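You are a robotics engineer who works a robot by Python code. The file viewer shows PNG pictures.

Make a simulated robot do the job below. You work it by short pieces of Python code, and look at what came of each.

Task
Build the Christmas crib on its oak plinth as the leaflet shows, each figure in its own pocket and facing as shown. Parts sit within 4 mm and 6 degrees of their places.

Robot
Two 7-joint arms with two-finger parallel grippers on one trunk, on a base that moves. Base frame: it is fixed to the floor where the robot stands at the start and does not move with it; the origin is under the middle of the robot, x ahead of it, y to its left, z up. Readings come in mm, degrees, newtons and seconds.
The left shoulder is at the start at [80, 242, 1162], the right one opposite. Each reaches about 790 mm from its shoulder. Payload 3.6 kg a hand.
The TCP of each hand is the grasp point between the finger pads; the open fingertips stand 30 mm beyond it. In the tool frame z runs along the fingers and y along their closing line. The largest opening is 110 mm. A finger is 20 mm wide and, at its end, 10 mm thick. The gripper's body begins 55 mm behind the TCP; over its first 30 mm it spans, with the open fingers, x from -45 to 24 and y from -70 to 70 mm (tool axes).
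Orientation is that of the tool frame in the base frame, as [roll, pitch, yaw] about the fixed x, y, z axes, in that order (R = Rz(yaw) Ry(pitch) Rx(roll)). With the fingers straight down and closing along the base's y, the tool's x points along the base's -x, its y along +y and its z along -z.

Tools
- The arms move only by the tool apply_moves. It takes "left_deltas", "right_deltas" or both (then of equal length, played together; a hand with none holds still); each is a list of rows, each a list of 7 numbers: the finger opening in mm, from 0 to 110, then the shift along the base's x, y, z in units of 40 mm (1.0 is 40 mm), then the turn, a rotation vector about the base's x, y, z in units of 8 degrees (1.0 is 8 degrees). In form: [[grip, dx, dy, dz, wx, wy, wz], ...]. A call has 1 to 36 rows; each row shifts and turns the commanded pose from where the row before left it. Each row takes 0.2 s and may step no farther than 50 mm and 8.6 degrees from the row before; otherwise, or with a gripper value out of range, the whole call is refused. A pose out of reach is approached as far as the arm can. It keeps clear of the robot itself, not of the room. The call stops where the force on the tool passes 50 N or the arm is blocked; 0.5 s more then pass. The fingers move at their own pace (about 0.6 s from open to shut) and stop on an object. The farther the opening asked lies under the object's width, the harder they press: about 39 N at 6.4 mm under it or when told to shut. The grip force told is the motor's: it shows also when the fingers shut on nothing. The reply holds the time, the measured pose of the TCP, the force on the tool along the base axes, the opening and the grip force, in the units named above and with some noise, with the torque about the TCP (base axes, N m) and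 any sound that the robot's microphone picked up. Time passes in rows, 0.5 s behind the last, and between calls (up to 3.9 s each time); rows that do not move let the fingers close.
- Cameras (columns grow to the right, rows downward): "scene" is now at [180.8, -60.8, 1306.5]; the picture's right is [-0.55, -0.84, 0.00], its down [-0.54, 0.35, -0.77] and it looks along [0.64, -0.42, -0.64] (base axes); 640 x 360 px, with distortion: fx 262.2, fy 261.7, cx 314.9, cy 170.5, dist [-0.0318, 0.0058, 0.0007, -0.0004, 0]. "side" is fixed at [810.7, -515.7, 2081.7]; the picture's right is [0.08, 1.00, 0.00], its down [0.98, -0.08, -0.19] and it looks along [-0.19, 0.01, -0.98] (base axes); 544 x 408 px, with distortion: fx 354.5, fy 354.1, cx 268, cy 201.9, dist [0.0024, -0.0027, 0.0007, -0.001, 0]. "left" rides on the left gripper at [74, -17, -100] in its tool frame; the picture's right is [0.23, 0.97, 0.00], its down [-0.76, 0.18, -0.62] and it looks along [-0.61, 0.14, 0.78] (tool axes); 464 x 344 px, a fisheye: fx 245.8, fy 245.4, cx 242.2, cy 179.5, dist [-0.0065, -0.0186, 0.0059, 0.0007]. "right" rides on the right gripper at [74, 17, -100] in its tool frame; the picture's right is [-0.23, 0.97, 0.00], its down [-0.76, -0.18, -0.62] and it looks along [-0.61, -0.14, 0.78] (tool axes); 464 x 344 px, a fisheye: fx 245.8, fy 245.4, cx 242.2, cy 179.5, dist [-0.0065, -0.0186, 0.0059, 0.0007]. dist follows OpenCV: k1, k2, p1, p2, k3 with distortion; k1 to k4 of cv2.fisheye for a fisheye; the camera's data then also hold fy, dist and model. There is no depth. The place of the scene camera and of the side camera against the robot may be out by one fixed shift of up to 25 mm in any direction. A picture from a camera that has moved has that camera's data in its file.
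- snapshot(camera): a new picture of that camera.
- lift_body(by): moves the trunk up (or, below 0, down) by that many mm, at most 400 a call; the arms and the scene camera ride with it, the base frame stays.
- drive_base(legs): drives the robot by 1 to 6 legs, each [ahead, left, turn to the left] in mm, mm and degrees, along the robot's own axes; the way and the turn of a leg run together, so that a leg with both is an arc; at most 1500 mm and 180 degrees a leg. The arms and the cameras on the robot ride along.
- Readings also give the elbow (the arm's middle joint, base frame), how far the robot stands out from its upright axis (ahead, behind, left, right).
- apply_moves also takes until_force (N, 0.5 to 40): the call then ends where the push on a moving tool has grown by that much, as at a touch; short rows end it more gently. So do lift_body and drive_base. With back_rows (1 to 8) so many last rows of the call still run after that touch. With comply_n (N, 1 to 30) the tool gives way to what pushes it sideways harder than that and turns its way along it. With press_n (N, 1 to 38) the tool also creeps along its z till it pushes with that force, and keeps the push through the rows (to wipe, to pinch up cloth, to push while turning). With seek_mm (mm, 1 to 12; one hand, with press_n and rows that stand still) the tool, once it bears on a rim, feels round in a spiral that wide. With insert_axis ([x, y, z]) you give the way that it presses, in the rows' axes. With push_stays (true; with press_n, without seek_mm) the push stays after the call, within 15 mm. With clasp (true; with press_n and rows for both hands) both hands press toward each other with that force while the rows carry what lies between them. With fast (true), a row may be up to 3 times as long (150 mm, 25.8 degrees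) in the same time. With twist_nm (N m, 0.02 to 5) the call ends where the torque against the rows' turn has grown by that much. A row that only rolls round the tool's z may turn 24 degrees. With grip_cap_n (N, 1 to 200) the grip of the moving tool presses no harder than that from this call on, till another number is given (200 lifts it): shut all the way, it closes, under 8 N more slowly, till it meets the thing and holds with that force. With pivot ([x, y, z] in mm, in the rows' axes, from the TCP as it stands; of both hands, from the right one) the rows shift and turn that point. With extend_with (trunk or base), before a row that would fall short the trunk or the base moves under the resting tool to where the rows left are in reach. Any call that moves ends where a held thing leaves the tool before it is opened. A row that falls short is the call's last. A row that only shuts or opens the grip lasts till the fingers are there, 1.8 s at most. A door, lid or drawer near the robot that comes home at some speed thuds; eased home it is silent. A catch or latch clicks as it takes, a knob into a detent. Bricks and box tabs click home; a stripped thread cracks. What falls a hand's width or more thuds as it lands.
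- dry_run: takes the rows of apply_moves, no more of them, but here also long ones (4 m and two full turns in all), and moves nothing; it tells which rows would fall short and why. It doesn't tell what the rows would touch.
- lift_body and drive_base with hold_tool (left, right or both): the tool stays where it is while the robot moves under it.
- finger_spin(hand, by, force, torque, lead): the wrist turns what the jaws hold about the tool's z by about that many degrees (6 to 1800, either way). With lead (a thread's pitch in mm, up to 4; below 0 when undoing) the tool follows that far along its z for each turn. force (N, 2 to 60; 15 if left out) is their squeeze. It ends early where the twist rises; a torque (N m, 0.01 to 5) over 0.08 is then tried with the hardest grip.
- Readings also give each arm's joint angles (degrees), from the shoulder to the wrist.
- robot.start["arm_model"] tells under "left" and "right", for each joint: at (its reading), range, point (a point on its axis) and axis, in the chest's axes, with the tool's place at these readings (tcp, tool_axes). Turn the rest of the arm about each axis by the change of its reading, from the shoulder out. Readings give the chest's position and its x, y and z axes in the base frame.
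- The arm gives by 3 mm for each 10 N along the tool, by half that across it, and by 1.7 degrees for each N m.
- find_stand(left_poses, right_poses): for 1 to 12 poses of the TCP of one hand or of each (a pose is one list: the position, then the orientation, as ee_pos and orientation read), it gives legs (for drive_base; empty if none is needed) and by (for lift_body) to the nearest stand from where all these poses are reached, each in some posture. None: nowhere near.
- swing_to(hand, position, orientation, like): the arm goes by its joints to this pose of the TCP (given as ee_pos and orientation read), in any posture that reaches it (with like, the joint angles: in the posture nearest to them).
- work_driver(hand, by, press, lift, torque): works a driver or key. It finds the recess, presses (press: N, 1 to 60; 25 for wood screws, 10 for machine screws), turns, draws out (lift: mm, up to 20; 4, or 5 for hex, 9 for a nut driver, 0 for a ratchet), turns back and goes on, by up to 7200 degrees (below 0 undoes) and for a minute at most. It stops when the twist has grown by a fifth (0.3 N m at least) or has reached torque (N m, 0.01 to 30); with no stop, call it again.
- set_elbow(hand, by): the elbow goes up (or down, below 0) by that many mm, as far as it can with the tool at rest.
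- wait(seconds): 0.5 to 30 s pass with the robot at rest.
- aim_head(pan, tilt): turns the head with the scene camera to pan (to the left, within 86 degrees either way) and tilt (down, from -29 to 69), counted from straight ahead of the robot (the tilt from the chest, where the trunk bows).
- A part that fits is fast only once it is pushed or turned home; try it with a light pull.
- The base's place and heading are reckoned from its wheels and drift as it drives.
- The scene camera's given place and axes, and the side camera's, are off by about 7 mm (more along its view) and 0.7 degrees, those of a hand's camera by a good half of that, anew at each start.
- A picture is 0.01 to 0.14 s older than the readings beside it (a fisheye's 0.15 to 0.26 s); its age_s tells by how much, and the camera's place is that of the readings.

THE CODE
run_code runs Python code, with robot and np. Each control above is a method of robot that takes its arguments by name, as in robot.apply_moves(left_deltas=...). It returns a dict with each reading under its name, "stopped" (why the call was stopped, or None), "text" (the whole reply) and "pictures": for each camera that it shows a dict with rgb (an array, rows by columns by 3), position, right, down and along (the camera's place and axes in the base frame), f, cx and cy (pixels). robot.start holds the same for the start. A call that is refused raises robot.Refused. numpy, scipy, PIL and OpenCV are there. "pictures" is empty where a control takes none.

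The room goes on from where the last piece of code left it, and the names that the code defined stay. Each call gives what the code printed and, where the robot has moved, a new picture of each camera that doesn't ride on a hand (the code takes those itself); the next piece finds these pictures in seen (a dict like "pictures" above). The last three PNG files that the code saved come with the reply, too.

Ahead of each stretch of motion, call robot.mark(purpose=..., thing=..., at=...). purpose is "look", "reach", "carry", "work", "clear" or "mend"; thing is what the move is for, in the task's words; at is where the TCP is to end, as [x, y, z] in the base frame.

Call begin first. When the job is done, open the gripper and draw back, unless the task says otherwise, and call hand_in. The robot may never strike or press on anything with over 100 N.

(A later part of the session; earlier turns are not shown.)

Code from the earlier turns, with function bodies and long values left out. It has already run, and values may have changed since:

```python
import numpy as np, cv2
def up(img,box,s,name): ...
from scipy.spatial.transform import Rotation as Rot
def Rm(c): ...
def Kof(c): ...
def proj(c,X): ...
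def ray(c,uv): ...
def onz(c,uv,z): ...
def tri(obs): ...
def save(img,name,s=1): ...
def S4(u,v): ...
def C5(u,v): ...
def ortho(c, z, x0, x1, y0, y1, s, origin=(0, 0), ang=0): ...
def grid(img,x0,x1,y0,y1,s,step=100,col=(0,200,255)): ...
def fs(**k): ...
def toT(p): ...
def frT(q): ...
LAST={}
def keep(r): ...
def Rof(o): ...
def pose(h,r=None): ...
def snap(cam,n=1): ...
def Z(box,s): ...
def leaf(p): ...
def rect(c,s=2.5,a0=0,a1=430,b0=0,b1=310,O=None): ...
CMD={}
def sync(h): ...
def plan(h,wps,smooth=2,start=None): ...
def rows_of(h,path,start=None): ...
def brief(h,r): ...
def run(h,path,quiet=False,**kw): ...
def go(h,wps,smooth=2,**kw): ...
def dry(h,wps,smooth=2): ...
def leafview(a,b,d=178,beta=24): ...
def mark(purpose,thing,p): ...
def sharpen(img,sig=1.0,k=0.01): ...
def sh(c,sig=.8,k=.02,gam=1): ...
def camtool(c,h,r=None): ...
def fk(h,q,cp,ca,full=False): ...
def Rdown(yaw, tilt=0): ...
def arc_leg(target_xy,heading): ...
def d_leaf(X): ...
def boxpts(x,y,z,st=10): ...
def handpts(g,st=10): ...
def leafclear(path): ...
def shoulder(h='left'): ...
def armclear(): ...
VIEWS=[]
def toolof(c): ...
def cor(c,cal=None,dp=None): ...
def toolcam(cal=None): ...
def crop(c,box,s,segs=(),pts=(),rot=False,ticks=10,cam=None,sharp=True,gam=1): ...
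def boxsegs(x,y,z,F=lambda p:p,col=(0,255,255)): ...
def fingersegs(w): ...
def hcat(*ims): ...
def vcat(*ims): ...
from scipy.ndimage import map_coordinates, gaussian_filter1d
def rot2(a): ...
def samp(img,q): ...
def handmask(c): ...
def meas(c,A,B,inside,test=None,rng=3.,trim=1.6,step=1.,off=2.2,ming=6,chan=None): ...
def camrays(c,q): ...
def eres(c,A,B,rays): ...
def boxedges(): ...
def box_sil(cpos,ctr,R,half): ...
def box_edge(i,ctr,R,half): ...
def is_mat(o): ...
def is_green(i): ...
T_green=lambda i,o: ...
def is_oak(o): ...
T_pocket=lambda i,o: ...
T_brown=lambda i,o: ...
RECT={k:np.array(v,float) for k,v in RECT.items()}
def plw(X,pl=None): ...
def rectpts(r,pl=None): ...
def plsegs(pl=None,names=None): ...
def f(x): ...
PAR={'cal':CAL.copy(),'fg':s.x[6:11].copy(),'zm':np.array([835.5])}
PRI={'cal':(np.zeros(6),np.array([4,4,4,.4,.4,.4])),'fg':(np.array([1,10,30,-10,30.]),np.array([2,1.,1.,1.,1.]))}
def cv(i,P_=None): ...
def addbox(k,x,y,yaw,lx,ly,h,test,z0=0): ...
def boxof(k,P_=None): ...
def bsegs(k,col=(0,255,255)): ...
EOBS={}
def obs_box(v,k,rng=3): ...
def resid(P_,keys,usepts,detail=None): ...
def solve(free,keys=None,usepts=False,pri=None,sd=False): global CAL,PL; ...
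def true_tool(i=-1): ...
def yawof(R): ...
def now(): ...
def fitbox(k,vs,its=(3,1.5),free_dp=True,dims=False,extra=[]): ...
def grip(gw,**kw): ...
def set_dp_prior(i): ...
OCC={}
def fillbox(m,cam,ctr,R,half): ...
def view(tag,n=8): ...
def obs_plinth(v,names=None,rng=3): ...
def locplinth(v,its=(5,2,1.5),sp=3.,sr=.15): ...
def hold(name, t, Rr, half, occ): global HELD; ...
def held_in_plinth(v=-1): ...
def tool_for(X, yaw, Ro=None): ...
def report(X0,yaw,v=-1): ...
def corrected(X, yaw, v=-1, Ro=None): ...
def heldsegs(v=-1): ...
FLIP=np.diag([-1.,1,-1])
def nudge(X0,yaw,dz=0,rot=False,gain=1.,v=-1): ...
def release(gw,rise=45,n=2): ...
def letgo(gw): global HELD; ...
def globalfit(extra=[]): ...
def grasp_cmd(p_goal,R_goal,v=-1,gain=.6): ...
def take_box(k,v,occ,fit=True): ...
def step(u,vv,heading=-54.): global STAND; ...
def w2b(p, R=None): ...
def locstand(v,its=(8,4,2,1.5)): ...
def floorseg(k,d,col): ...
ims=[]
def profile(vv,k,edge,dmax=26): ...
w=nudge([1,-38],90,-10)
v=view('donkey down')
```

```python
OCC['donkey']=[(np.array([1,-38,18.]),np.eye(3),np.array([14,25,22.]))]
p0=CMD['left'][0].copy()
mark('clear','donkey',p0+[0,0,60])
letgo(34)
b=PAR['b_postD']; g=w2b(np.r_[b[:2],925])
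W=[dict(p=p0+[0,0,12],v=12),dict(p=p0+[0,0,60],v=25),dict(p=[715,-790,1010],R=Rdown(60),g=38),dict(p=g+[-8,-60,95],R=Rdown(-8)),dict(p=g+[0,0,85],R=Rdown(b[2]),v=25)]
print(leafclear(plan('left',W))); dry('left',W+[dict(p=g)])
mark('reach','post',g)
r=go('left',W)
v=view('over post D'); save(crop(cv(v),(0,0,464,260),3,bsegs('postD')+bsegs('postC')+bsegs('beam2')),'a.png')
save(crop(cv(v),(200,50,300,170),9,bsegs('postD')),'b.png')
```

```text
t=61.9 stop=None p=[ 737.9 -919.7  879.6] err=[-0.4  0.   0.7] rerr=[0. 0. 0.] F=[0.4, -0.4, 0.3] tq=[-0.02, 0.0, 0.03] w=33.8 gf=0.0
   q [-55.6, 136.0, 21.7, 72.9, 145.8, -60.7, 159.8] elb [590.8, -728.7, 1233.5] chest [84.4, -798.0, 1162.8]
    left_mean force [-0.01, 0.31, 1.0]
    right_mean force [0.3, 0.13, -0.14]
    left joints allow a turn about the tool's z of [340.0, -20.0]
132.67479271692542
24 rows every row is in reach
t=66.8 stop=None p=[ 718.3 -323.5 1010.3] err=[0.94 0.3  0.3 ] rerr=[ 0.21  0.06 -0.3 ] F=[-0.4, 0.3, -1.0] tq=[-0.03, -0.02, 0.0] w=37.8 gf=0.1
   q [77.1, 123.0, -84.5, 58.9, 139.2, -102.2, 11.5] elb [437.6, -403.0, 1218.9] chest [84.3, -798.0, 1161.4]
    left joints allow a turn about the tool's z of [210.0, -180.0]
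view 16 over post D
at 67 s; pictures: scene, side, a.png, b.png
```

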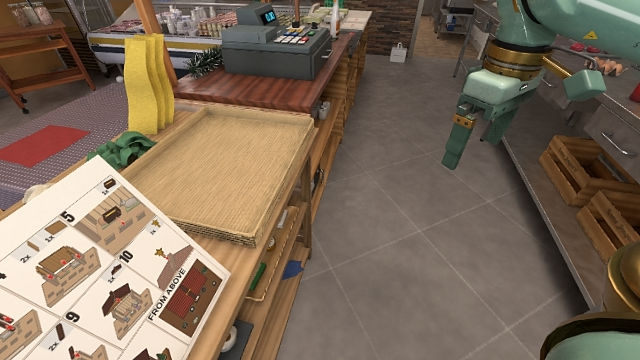

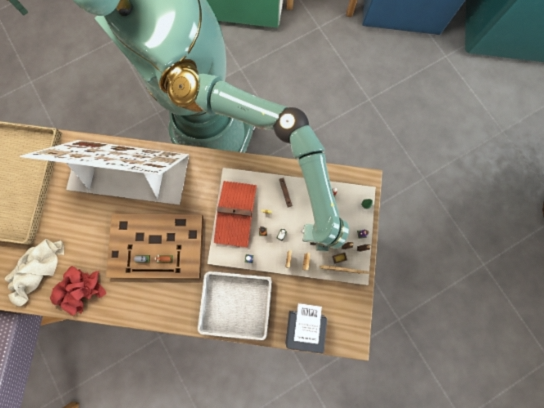

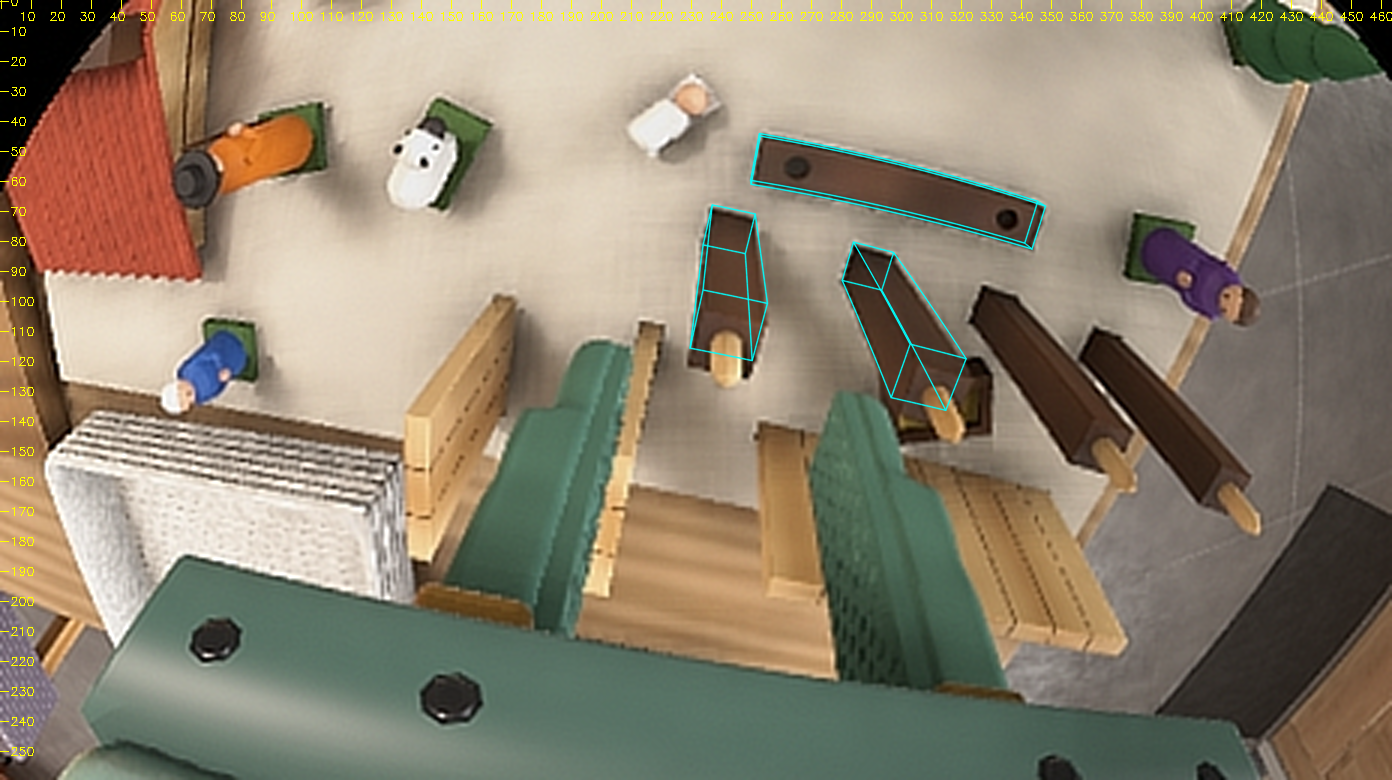

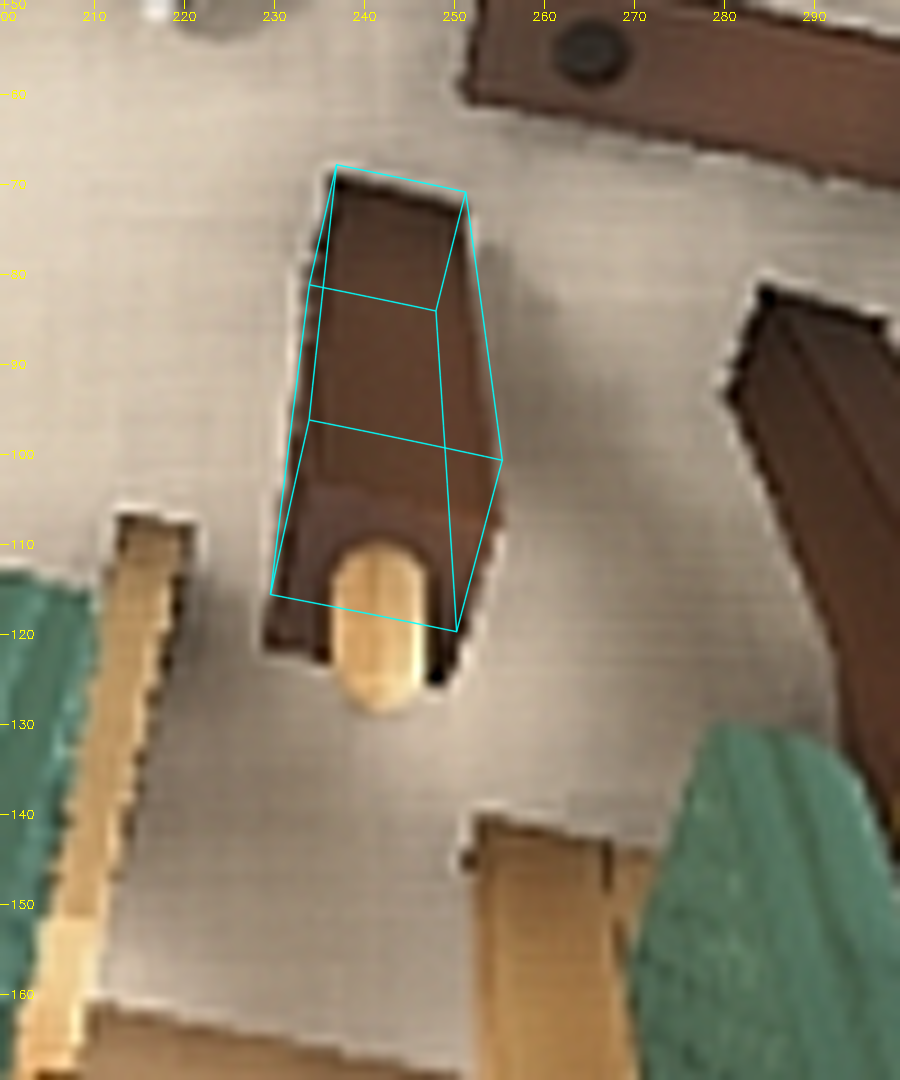

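```python
v=16
for k in('sheep','shepherd','mary','joseph','beam2'): obs_box(v,k,3)
solve(['dp16'],[(v,'b_'+k) for k in('sheep','shepherd','mary','joseph','beam2')],pri={'dp16':(PRI['dp16'][0],np.array([1.5,1.5,.6,.12,.12,.3]))}); print(PAR['dp16']-PRI['dp16'][0])
for k in 'ABCD':
    PAR['b_post'+k][5]=108; PRI['b_post'+k]=(PAR['b_post'+k].copy(),np.array([5,5,8,.5,.5,8]))
for rg in(3,2,1.5):
    for k in 'ABCD':
        vs=[16]+([10] if k!='B' else [])+([2] if k=='D' else [])
        for vv in vs: obs_box(vv,'post'+k,rg)
    keys=[kk for kk in EOBS if kk[1].startswith('b_post')]+[(v,'b_'+k) for k in('sheep','shepherd','mary','joseph','beam2')]+[(10,'b_'+k) for k in('sheep','shepherd','king','joseph','beam2','beam1')]+[kk for kk in EOBS if kk[0]==2]
    solve(['b_post'+k for k in 'ABCD']+['dp16','dp10','dp2','b_joseph','b_beam2'],list(set(keys)),pri={'dp16':(PRI['dp16'][0],np.array([1.5,1.5,.6,.12,.12,.3]))})
for k in 'ABCD': print(k,PAR['b_post'+k])
print(PAR['b_joseph'],PAR['b_beam2'])
def cylsegs(ctr,r,z0,z1,col=(255,0,255),n=12):
    S=[]
    for z in(z0,z1):
        Q=[np.array([ctr[0]+r*np.cos(a),ctr[1]+r*np.sin(a),z]) for a in np.linspace(0,2*np.pi,n+1)]
        S+=[(Q[i],Q[i+1],col) for i in range(n)]
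    return S
zs=PAR['zm'][0]+108
segs=sum([bsegs('post'+k)+cylsegs(PAR['b_post'+k],4,zs,zs+16)+cylsegs(PAR['b_post'+k],2,zs+22,zs+22,(255,255,0)) for k in 'ABCD'],[])
save(crop(cv(v),(220,55,430,190),7,segs),'a.png')
save(grid(ortho(sh(cv(v)),837.5,640,880,-580,-120,3),640,880,-580,-120,3,50),'b.png')
```

```text
[ 0.02 -0.21 -0.03 -0.16 -0.01  0.15]
A [ 751.57 -165.67  -11.99   15.68   15.46  106.57]
B [ 740.85 -219.52  -11.93   15.6    15.39  106.64]
C [ 730.3  -272.64  -10.09   15.66   15.95  108.  ]
D [ 719.63 -325.86  -10.58   15.69   15.89  106.9 ]
[ 702.71 -151.58  -85.68   26.92   26.96    7.47] [ 696.69 -263.93  -96.96  107.34   17.6     9.21]
at 67 s; pictures: a.png, b.png
```

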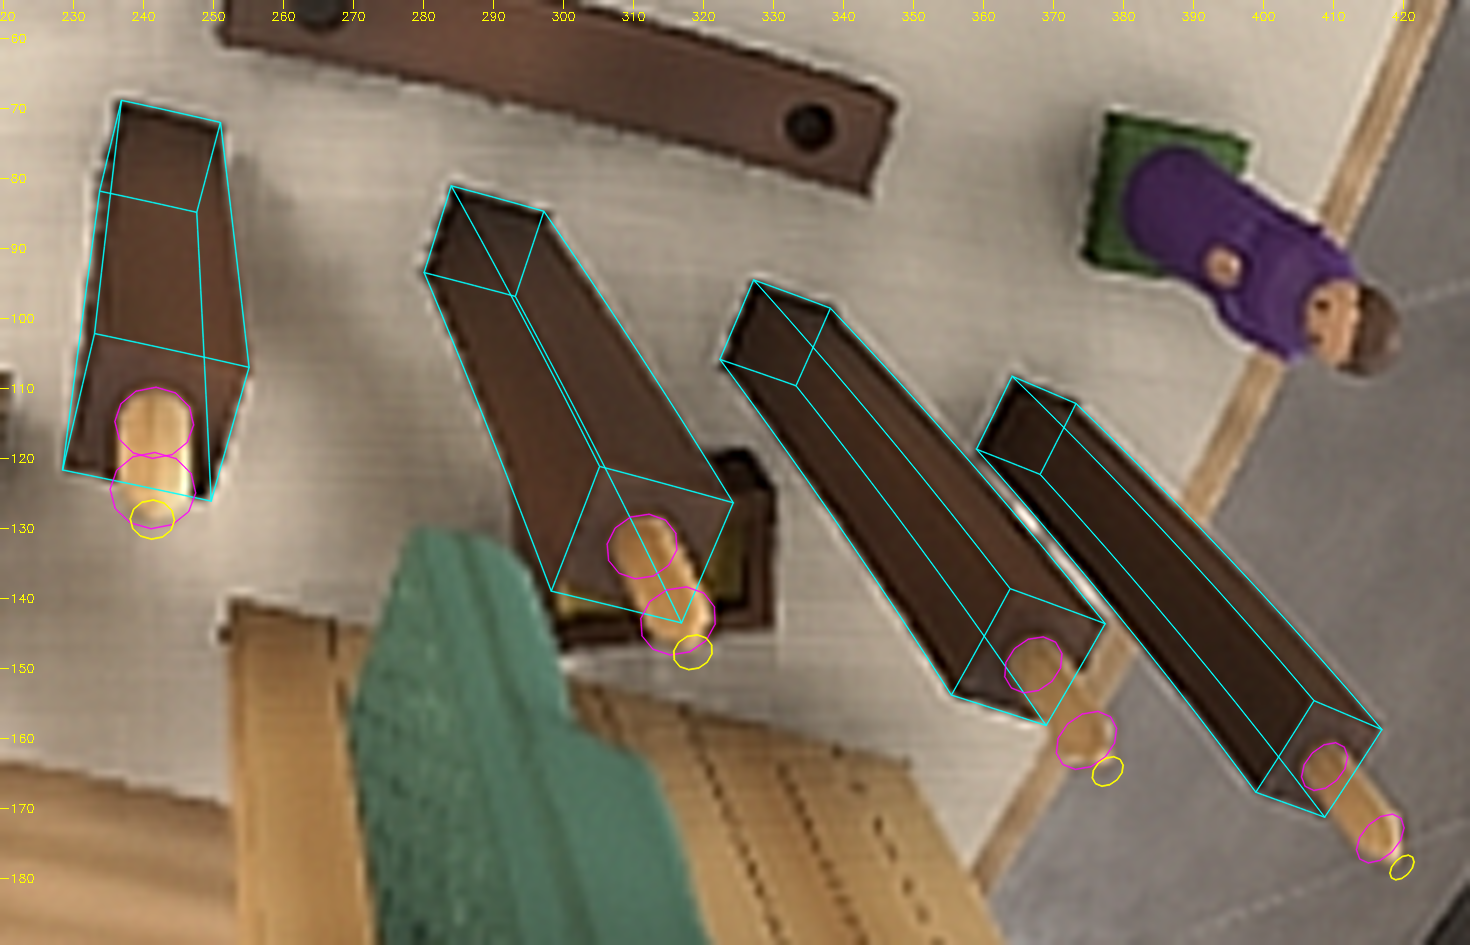

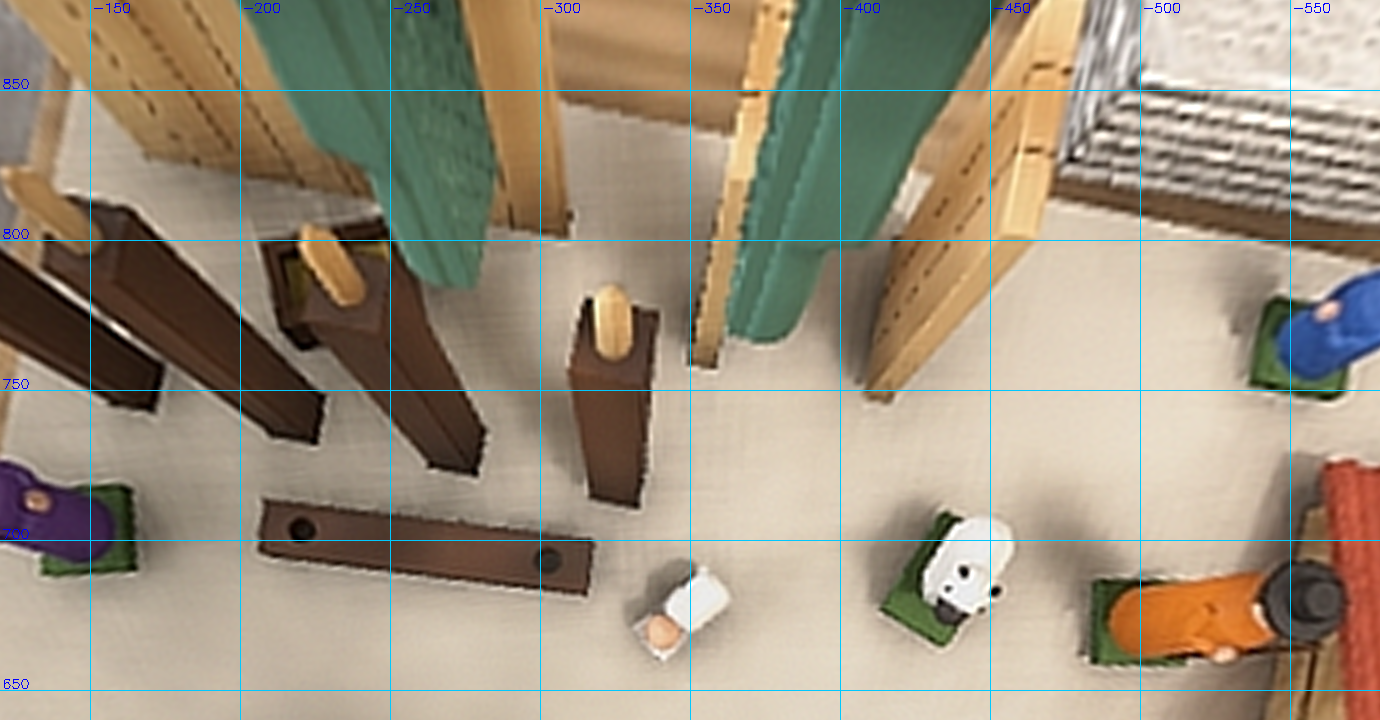

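```python
for k in 'ABCD': PAR['b_post'+k][2:]=[-11.4,15.85,15.85,107.5]
def goto_grasp(gw_world,yaw,opening,tilt=0,gain=.6,vv=-1,v1=25,v2=15,mid=30):
    p,R=true_tool(vv); pc,Rc,_=VIEWS[vv]['cmd']; pb,Rb=w2b(p,R); gb,Rg=w2b(gw_world,Rdown(yaw,tilt))
    pt=gb+gain*(pc-pb); Rt=Rot.from_rotvec(gain*Rot.from_matrix(Rc@Rb.T).as_rotvec()).as_matrix()@Rg
    return go('left',[dict(p=pt+[0,0,min(mid,(pc[2]-pt[2])*.6)],R=Rt,g=opening,v=v1),dict(p=pt,v=v2)])
def intool(k,v=-1):
    p,R=true_tool(v); ctr,Rb,h=boxof(k); print('  underside in tool',R.T@(ctr-[0,0,h[2]]-p),'rot',np.degrees(Rot.from_matrix(FLIP@R.T@Rb).as_rotvec()),'tcp',p)
b=PAR['b_postD']
r=goto_grasp(np.r_[b[:2],935],b[2],36)
v=view('at post D')
for k in('beam2','sheep','postC','shepherd'): obs_box(v,k,3)
solve([f'dp{v}'],[(v,'b_'+k) for k in('beam2','sheep','postC','shepherd')],pri={f'dp{v}':(PRI[f'dp{v}'][0],np.array([1.5,1.5,.6,.12,.12,.3]))}); print(PAR[f'dp{v}']-PRI[f'dp{v}'][0])
intool('postD'); save(crop(cv(v),(150,40,340,230),6,bsegs('postD')+bsegs('beam2')),'a.png')
```

```text
t=68.2 stop=None p=[ 719.9 -322.2  931.5] err=[ 1.36  1.68 -2.91] rerr=[ 0.18  0.21 -0.12] F=[0.4, -0.6, -0.2] tq=[-0.01, 0.0, -0.03] w=35.9 gf=0.1
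   q [86.1, 119.8, -99.5, 57.8, 134.2, -90.5, 5.0] elb [450.9, -400.7, 1187.9] chest [84.5, -798.1, 1161.4]
    left joints allow a turn about the tool's z of [190.0, -180.0]
view 17 at post D
[-0.14 -1.2   3.62 -0.19 -0.2   0.13]
  underside in tool [ 0.97 -0.63 98.98] rot [ 0.05 -0.   -0.11] tcp [ 720.72 -325.34  936.33]
at 68 s; pictures: scene, side, a.png
```

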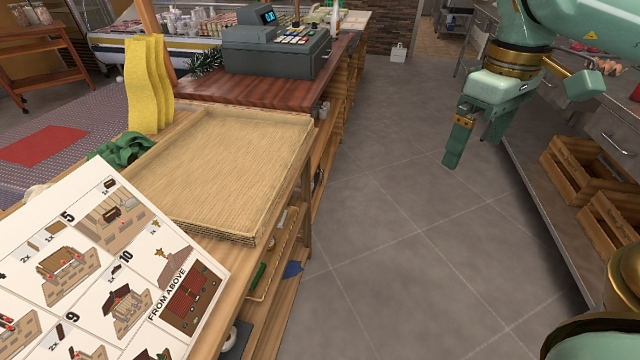

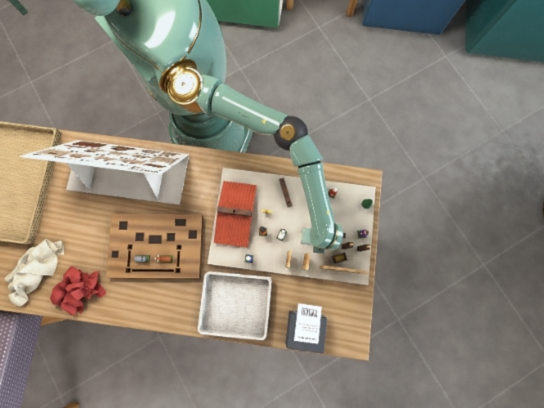

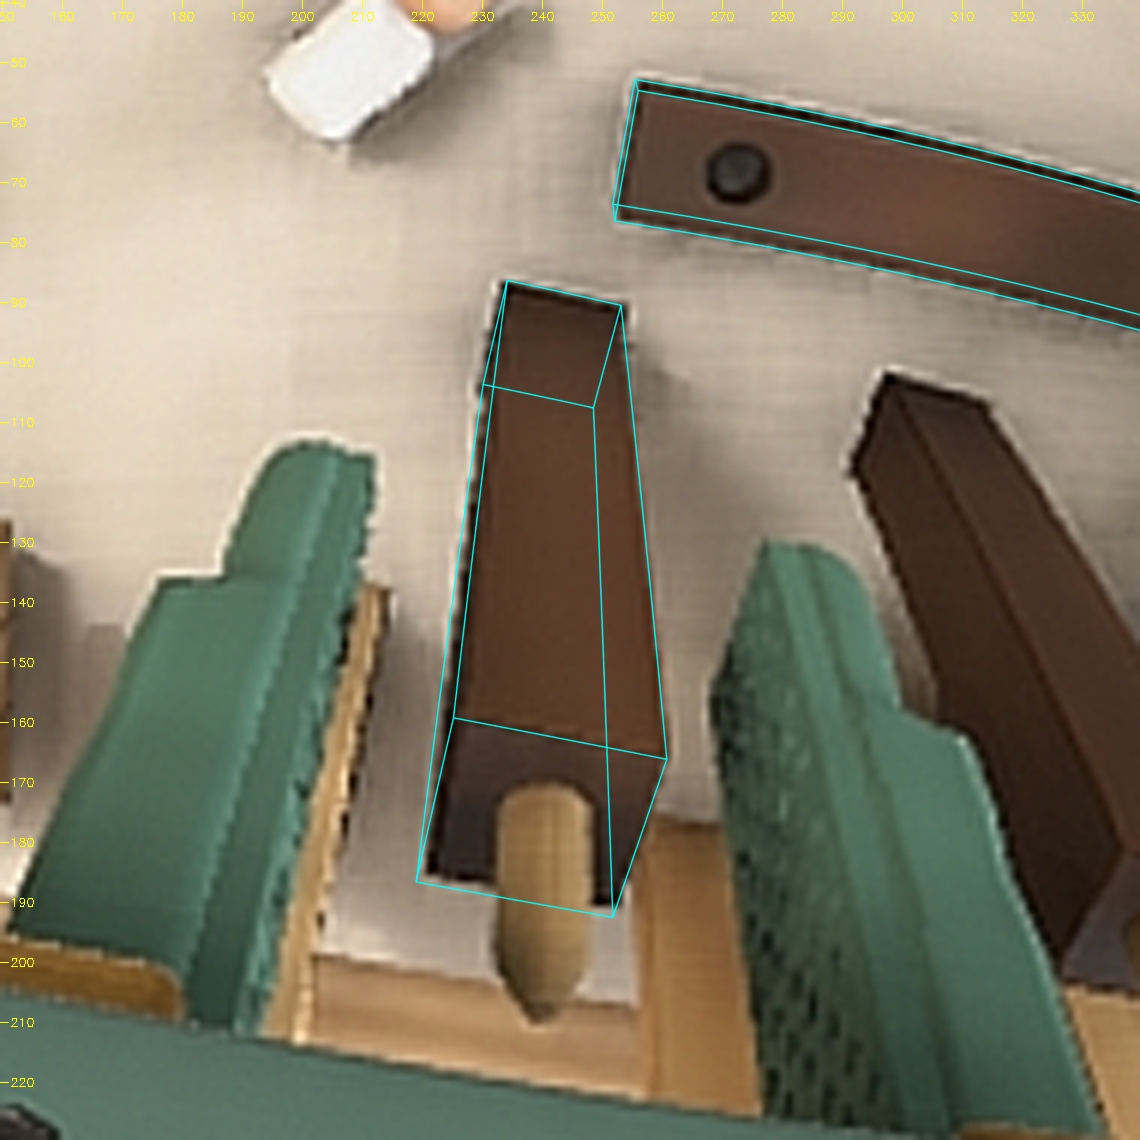

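```python
print(toolof(VIEWS[17])[0],VIEWS[17]['tcp'][0],VIEWS[17]['cmd'][0])
for i in (16,17):
    print(fk('left',VIEWS[i]['q'],np.array(LAST['chest position']),LAST['chest axes'])[0])
d={}; resid(PAR,[kk for kk in EOBS if kk[0] in(16,17) and EOBS[kk]],False,d)
for k in d: print(k,d[k])
save(crop(cv(17),(0,0,464,260),3,sum([bsegs(k) for k in('postD','postC','postB','beam2','sheep','shepherd','joseph')],[])),'a.png')
```

```text
[ 719.94 -322.68  933.91] [ 719.9 -322.2  931.5] [ 718.54 -323.88  934.41]
[ 717.76 -323.87 1009.2 ]
[ 720.34 -323.1   932.32]
(16, 'b_sheep') [(6, 17, 0.23, 0.06), (8, 24, 0.19, 0.35), (11, 4, 0.36, 0.03)]
(16, 'b_shepherd') [(6, 7, 0.03, 0.1), (8, 15, 0.03, 0.13)]
(16, 'b_mary') [(6, 16, -0.15, 0.2), (9, 3, 0.12, 0.04), (10, 13, 0.06, 0.06)]
(16, 'b_joseph') [(3, 3, -0.11, 0.01), (6, 14, -0.14, 0.09), (8, 16, 0.36, 0.07), (11, 5, 0.05, 0.02)]
(16, 'b_beam2') [(3, 12, 0.05, 0.15), (6, 13, -0.2, 0.13), (8, 93, 0.1, 0.1), (11, 93, -0.01, 0.16)]
(16, 'b_postA') [(1, 56, 0.32, 0.1), (2, 7, -0.09, 0.12), (4, 24, -0.21, 0.14), (7, 8, -0.41, 0.07), (8, 9, -0.16, 0.07), (11, 4, 0.79, 0.03)]
(16, 'b_postB') [(1, 32, 0.29, 0.07), (2, 9, 0.06, 0.05), (4, 56, -0.23, 0.18), (7, 12, -0.51, 0.09), (8, 10, -0.16, 0.13)]
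(16, 'b_postC') [(1, 43, 0.31, 0.23), (2, 11, 0.08, 0.06), (4, 38, -0.1, 0.18), (8, 10, 0.11, 0.1)]
(16, 'b_postD') [(1, 33, 0.19, 0.17), (2, 12, 0.08, 0.06), (4, 37, -0.26, 0.26), (7, 9, -0.37, 0.18), (8, 11, 0.35, 0.13), (11, 17, 0.19, 0.1)]
(17, 'b_beam2') [(0, 3, -0.05, 0.02), (3, 17, -0.12, 0.1), (6, 19, -0.23, 0.12), (8, 122, 0.13, 0.09), (11, 124, 0.01, 0.14)]
(17, 'b_sheep') [(6, 23, -0.04, 0.17), (8, 35, 0.16, 0.29), (11, 6, -0.02, 0.05)]
(17, 'b_postC') [(1, 65, 0.34, 0.32), (2, 15, -0.04, 0.09), (4, 21, -0.07, 0.13), (8, 15, 0.34, 0.14)]
(17, 'b_shepherd') [(6, 7, -0.02, 0.08)]
at 68 s; pictures: a.png
```

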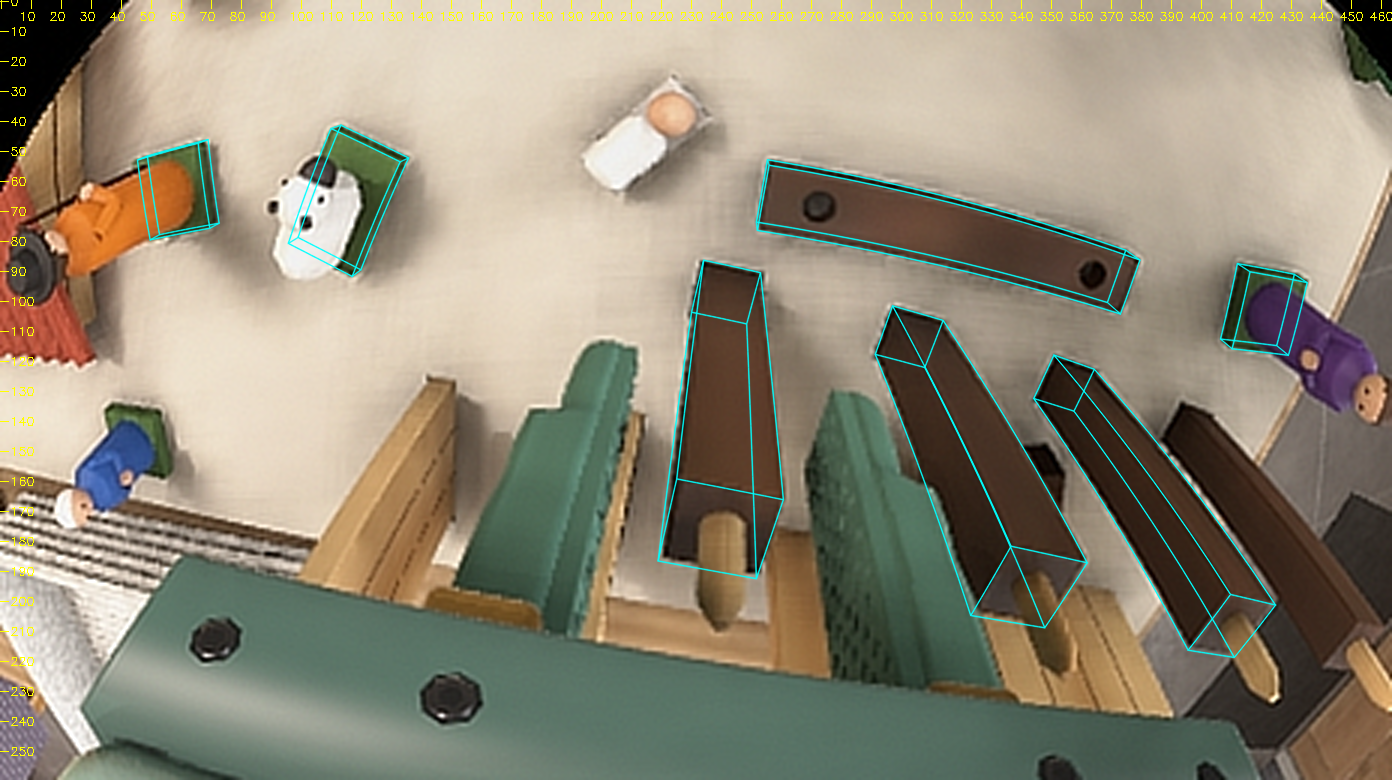

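```python
DPS=np.array([.7,.7,.7,.1,.1,.1])
for i in range(len(VIEWS)): set_dp_prior(i)
for k in('joseph',): m=PAR['b_'+k].copy(); m[3:]=[28,28,6]; PRI['b_'+k]=(m,np.array([5,5,5,.2,.2,.3]))
for k in('ox','donkey','king','sheep','shepherd','mary'): m=PRI['b_'+k][0]; m[5]=6; PRI['b_'+k][1][5]=.3
for k in 'ABCD': PRI['b_post'+k]=(PAR['b_post'+k].copy(),np.array([5,5,1,1,1,5]))
for k in('postD','postB','postA','joseph','mary'): obs_box(17,k,3)
for k in('beam2',): obs_box(11,k,3); obs_box(2,k,3)
for k in('postC','postD','beam2'): obs_box(10,k,2)
for vv in (8,9,15): 
    for k in RECT: EOBS.pop((vv,'r_'+k),None)
globalfit(['st1'])
d={}; resid(PAR,[(17,'b_postD'),(16,'b_postD')],False,d); print(d)
intool('postD',17)
save(crop(cv(17),(195,70,285,220),8,bsegs('postD')),'a.png')
```

```text
cal [-5.96  2.41  3.69  0.24 -0.21  0.13] [0.33 0.21 1.1  0.05 0.06 0.06]
fg [ 1.01  9.87 30.2  -9.5  29.6 ] [0.31 0.47 0.81 0.6  0.83]
zm [836.52] [1.19]
pl [ 740.15 -880.77  845.32   -4.29] [0.41 0.51 1.15 0.07]
b_beam1 [ 536.44 -407.13   12.18  107.17   17.89    8.65] [0.46 0.44 0.15 0.56 0.3  0.48]
b_beam2 [ 697.4  -263.56  -97.11  107.74   17.74    9.4 ] [0.4  0.41 0.11 0.27 0.12 0.28]
b_donkey [ 633.35 -271.96  -24.19   47.61   23.8     7.25] [0.37 0.38 0.15 0.17 0.09 0.28]
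b_joseph [ 703.85 -150.01  -85.92   27.78   27.87    6.51] [0.52 0.54 0.55 0.25 0.18 0.32]
b_king [ 550.86 -242.46  -29.64   28.     27.82    5.92] [0.44 0.42 0.49 0.2  0.14 0.31]
b_mary [ 762.7  -551.93   79.27   28.01   27.84    6.47] [0.38 0.5  0.47 0.16 0.18 0.28]
b_ox [ 585.2  -320.91 -160.48   54.     23.82    5.98] [0.37 0.38 0.18 0.16 0.13 0.25]
b_postA [ 752.83 -164.69  -12.09   15.65   15.51  106.91] [0.54 0.53 0.69 0.17 0.21 0.32]
b_postB [ 741.85 -219.12  -11.4    15.72   14.95  106.78] [0.48 0.48 0.68 0.17 0.34 0.29]
b_postC [ 731.09 -272.48  -11.05   15.65   15.85  107.5 ] [0.43 0.41 0.6  0.19 0.16 5.  ]
b_postD [ 720.52 -325.9   -10.54   16.16   15.97  105.75] [0.4  0.39 0.42 0.25 0.11 0.45]
b_sheep [ 686.75 -433.26  147.67   37.72   23.98    6.18] [0.33 0.41 0.33 0.19 0.14 0.25]
b_shepherd [ 672.31 -497.42  178.1    28.01   28.      6.08] [0.35 0.46 0.71 0.13 0.2  0.29]
st1 [ 0.29 -2.19 -0.08] [0.51 0.7  0.06]
0 [-0.11  1.07 -0.4  -0.02  0.06 -0.03] | 1 [-0.47  0.14  0.29 -0.01  0.03  0.13] | 2 [ 0.01 -1.21 -0.54  0.09 -0.17  0.04] | 3 [ 0.23  0.21 -0.33  0.09 -0.   -0.09] | 4 [ 0.25  0.26 -1.13  0.   -0.01 -0.  ] | 6 [-0.01 -1.69 -0.49  0.09  0.15 -0.15] | 7 [ 0.22 -0.93  0.29  0.18  0.03  0.05] | 10 [-0.83  0.23  0.67  0.28 -0.19  0.16] | 11 [ 0.22  0.46  0.93  0.   -0.09  0.02] | 13 [ 0.14 -0.22 -0.19  0.02  0.02 -0.05] | 14 [ 0.11  0.31 -0.63  0.04  0.04  0.04] | 16 [-0.34  0.54  0.65 -0.08 -0.24 -0.03] | 17 [ 0.07 -0.93  2.99  0.01 -0.38 -0.01] | 56.73091745376587
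{(17, 'b_postD'): [(1, 73, 0.07, 0.36), (2, 17, -0.04, 0.07), (4, 81, -0.13, 0.26), (7, 14, 0.0, 0.23), (8, 15, 0.62, 0.1), (11, 7, -0.06, 0.1)], (16, 'b_postD'): [(1, 33, 0.16, 0.16), (2, 12, 0.02, 0.1), (4, 37, -0.17, 0.2), (7, 9, 0.1, 0.16), (8, 11, 0.26, 0.14), (11, 17, 0.06, 0.16)]}
  underside in tool [ 0.32 -0.65 99.17] rot [-0.18  0.14  0.88] tcp [ 720.67 -325.58  935.69]
at 68 s; pictures: a.png
```

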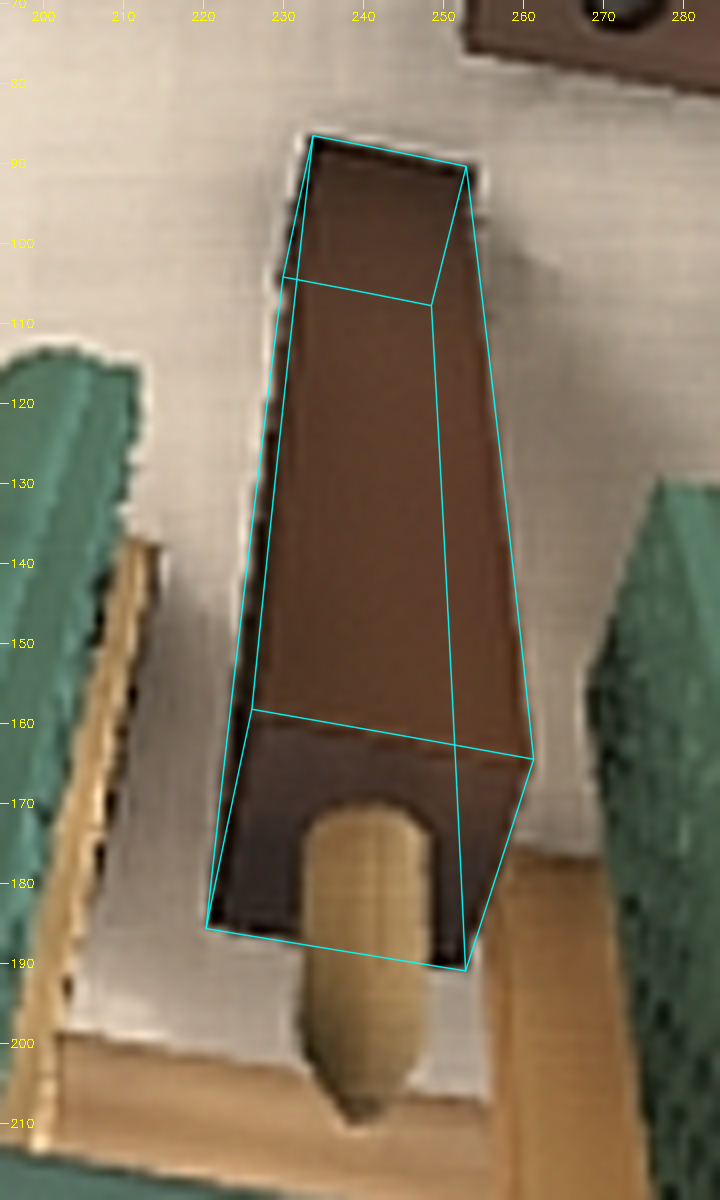

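```python
r=grip(0,grip_cap_n=200)
v=view('post D gripped'); vg=v
im0=crop(cv(v),(205,70,285,220),6,gam=.6)
p0=CMD['left'][0].copy()
mark('carry','post',w2b(plw([40,-85,81])))
r=go('left',[dict(p=p0+[0,0,10],v=10),dict(p=p0+[0,0,45],v=25)])
v=view('post D lifted')
save(hcat(im0,crop(cv(v),(205,70,285,220),6,gam=.6)),'a.png')
save(hcat(crop(cv(17),(222,78,262,118),12,gam=.6,sharp=False),crop(cv(vg),(222,78,262,118),12,gam=.6,sharp=False),crop(cv(v),(222,78,262,118),12,gam=.6,sharp=False)),'b.png')
```

```text
t=68.8 stop=None p=[ 719.2 -322.8  932.6] err=[ 0.66  1.08 -1.81] rerr=[ 0.18  0.21 -0.12] F=[-0.3, 0.1, 0.5] tq=[0.0, 0.03, -0.01] w=14.7 gf=39.0
   q [86.1, 120.0, -99.5, 58.1, 134.2, -90.4, 5.1] elb [446.7, -402.8, 1186.5] chest [84.4, -798.1, 1161.4]
    left_mean force [0.05, 0.04, 0.14]
    right_mean force [0.44, -0.04, -0.14]
    left joints allow a turn about the tool's z of [190.0, -180.0]
view 18 post D gripped
t=70.2 stop=None p=[ 720.2 -324.7  979.1] err=[ 1.66 -0.82 -0.31] rerr=[ 0.16  0.11 -0.12] F=[1.0, 0.1, -0.3] tq=[0.01, -0.01, 0.02] w=14.7 gf=39.2
   q [81.9, 121.6, -90.1, 58.7, 136.0, -98.5, 9.1] elb [441.6, -400.7, 1200.3] chest [84.5, -797.9, 1161.6]
    left joints allow a turn about the tool's z of [200.0, -180.0]
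view 19 post D lifted
at 70 s; pictures: scene, side, a.png, b.png
```

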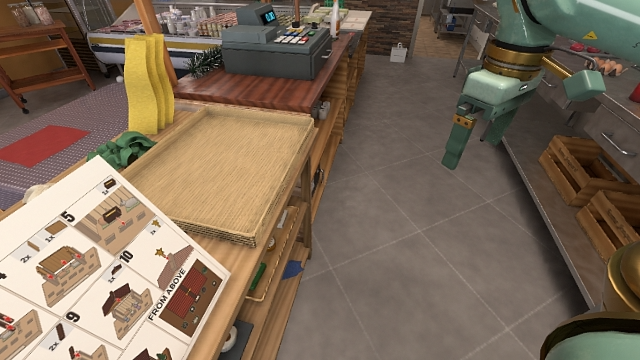

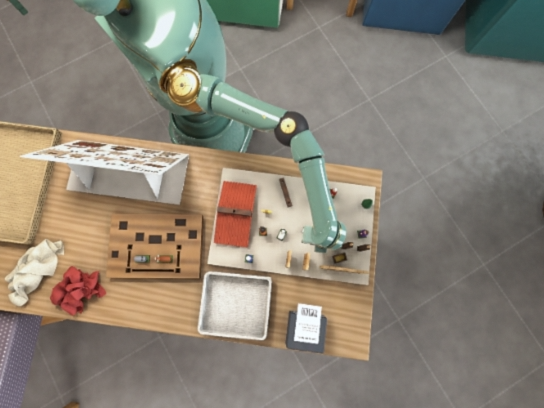

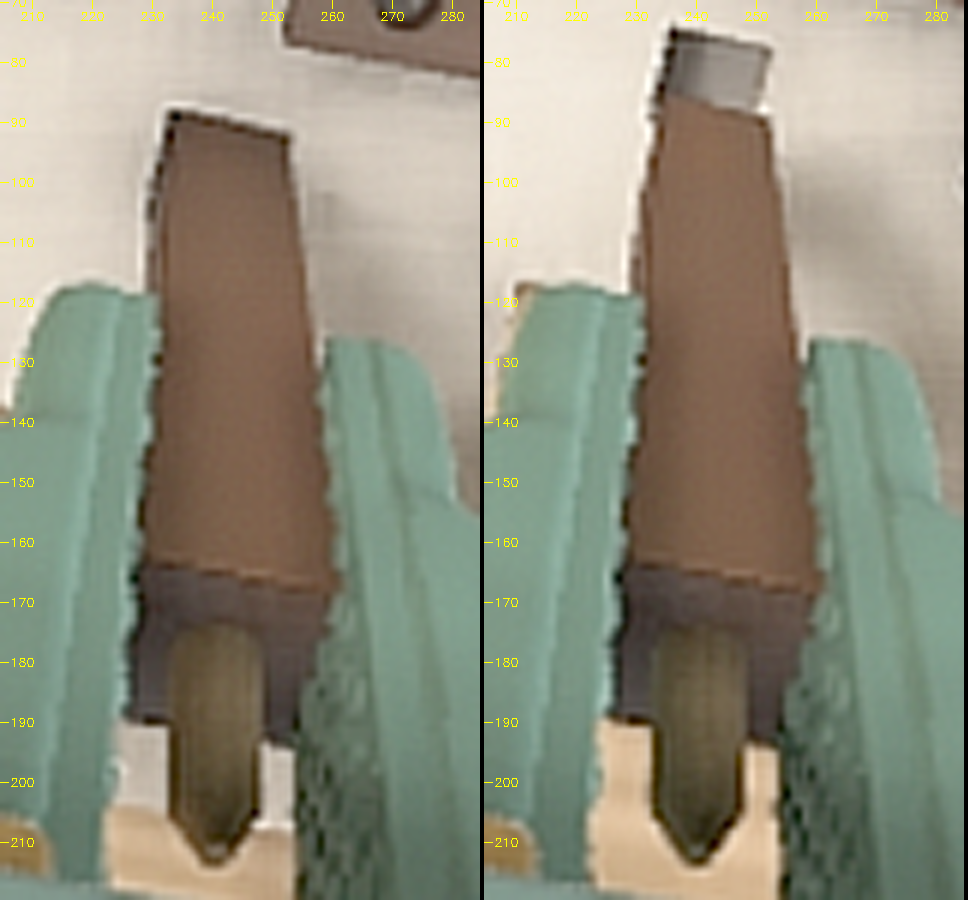

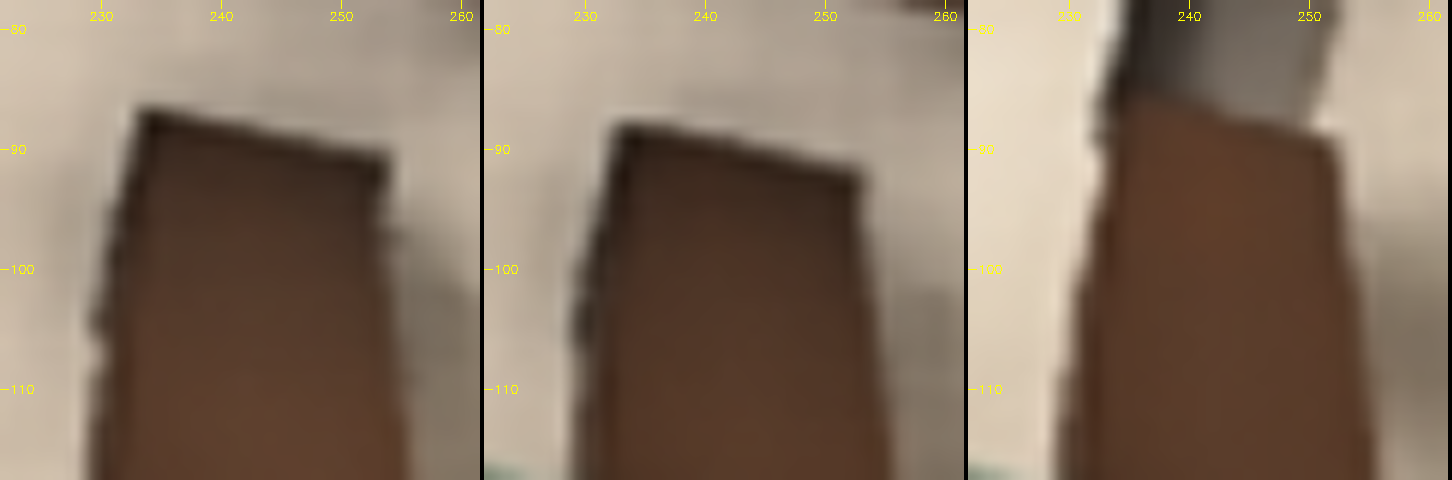

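```python
def go(h,wps,smooth=2,still=2,**kw):
    path=plan(h,wps,smooth)
    if 'until_force' not in kw: path=path+[path[-1]]*still
    return run(h,path,**kw)
def locmat(v,ks,sp=2.):
    for rg in(4,2):
        n=[obs_box(v,k,rg) for k in ks]
        S=solve([f'dp{v}'],[(v,'b_'+k) for k in ks],pri={f'dp{v}':(PRI[f'dp{v}'][0],np.array([sp,sp,sp,.12,.12,.3]))},sd=True)
    print('  locmat',v,n,PAR[f'dp{v}']-PRI[f'dp{v}'][0],'sd',S[f'dp{v}'][:3])
locmat(18,['beam2','sheep','shepherd','joseph','mary','postC','postB'])
locmat(19,['beam2','sheep','shepherd','joseph','mary','postC','postB'])
for i in(17,18,19): print(true_tool(i)[0],np.degrees(Rot.from_matrix(true_tool(i)[1]@Rdown(-11.4).T).as_rotvec()))
def tcview(v):
    c=toolcam(); c['rgb']=VIEWS[v]['rgb']; return c
def edge_pts(c,p0,p1,chan=None,rng=2.,ming=1.):
    # subpixel edge points between two picture points
    p0=np.array(p0,float);p1=np.array(p1,float);L=np.linalg.norm(p1-p0);d=(p1-p0)/L;n=np.array([-d[1],d[0]])
    q=p0+d*np.arange(0,L+.01,1.)[:,None]; s=np.arange(-rng-3,rng+3.01,.1)
    pr=np.mean([samp(c['rgb'],q[:,None]+n*s[None,:,None]+d*k) for k in(-1,0,1)],0)
    g=gaussian_filter1d(pr,5.,axis=1,order=1)*10; gm=np.linalg.norm(g,axis=2) if chan is None else np.abs(g@np.array(chan,float))
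    gm[:,np.abs(s)>rng]=0; i=gm.argmax(1); ok=gm.max(1)>ming
    return (q+n*s[i][:,None])[ok]
# top face of the post in three views, and the socket's rim
for vv,(a,b,c_,d_) in {17:((229,160.3),(257,165.5),(223,186),(230,187)),18:((230,163.7),(257,167.2),(227,189.5),(231,190))}.items():
    c=cv(vv); f_=edge_pts(c,a,b,[1,0,-1]); bk=edge_pts(c,c_,d_)
    for z in(940,942,944): 
        F=(onz(c,f_,z)-np.r_[PAR['b_postD'][:2],0])@rot2(-11.4); Bk=(onz(c,bk,z)-np.r_[PAR['b_postD'][:2],0])@rot2(-11.4)
        print(vv,z,'front %.2f back %.2f'%(np.median(F[:,0]),np.median(Bk[:,0])))
for vv,(a,b) in {17:((235,86.6),(252,90)),18:((235,88),(251,91.3)),19:((237,74.7),(251,77.3))}.items():
    c=cv(vv); F=(onz(c,edge_pts(c,a,b),PAR['zm'][0])-np.r_[PAR['b_postD'][:2],0])@rot2(-11.4); print(vv,'rim',np.median(F[:,0]))
c=cv(19)
save(grid(ortho(sh(c,gam=.7),PAR['zm'][0],-20,20,-20,20,20,origin=PAR['b_postD'][:2],ang=-11.4),-20,20,-20,20,20,5),'a.png')
```

```text
locmat 18 [282, 72, 35, 33, 38, 123, 167] [ 0.64  0.27  0.51 -0.05 -0.15 -0.07] sd [0.15 0.12 0.08]
  locmat 19 [236, 54, 31, 34, 33, 122, 142] [-0.44  1.03 -1.23  0.05 -0.26 -0.09] sd [0.2  0.17 0.11]
[ 720.67 -325.58  935.69] [ 0.15 -0.17 -0.02]
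[ 720.72 -324.99  933.6 ] [ 0.09  0.08 -0.07]
[ 721.2  -326.18  977.92] [ 0.17 -0.09 -0.01]
17 940 front -5.80 back 10.05
17 942 front -7.15 back 8.35
17 944 front -8.51 back 6.64
18 940 front -5.66 back 10.46
18 942 front -7.04 back 8.71
18 944 front -8.43 back 6.97
17 rim -8.137246847652914
18 rim -8.189903182544573
19 rim -7.977535020681177
at 70 s; pictures: a.png
```

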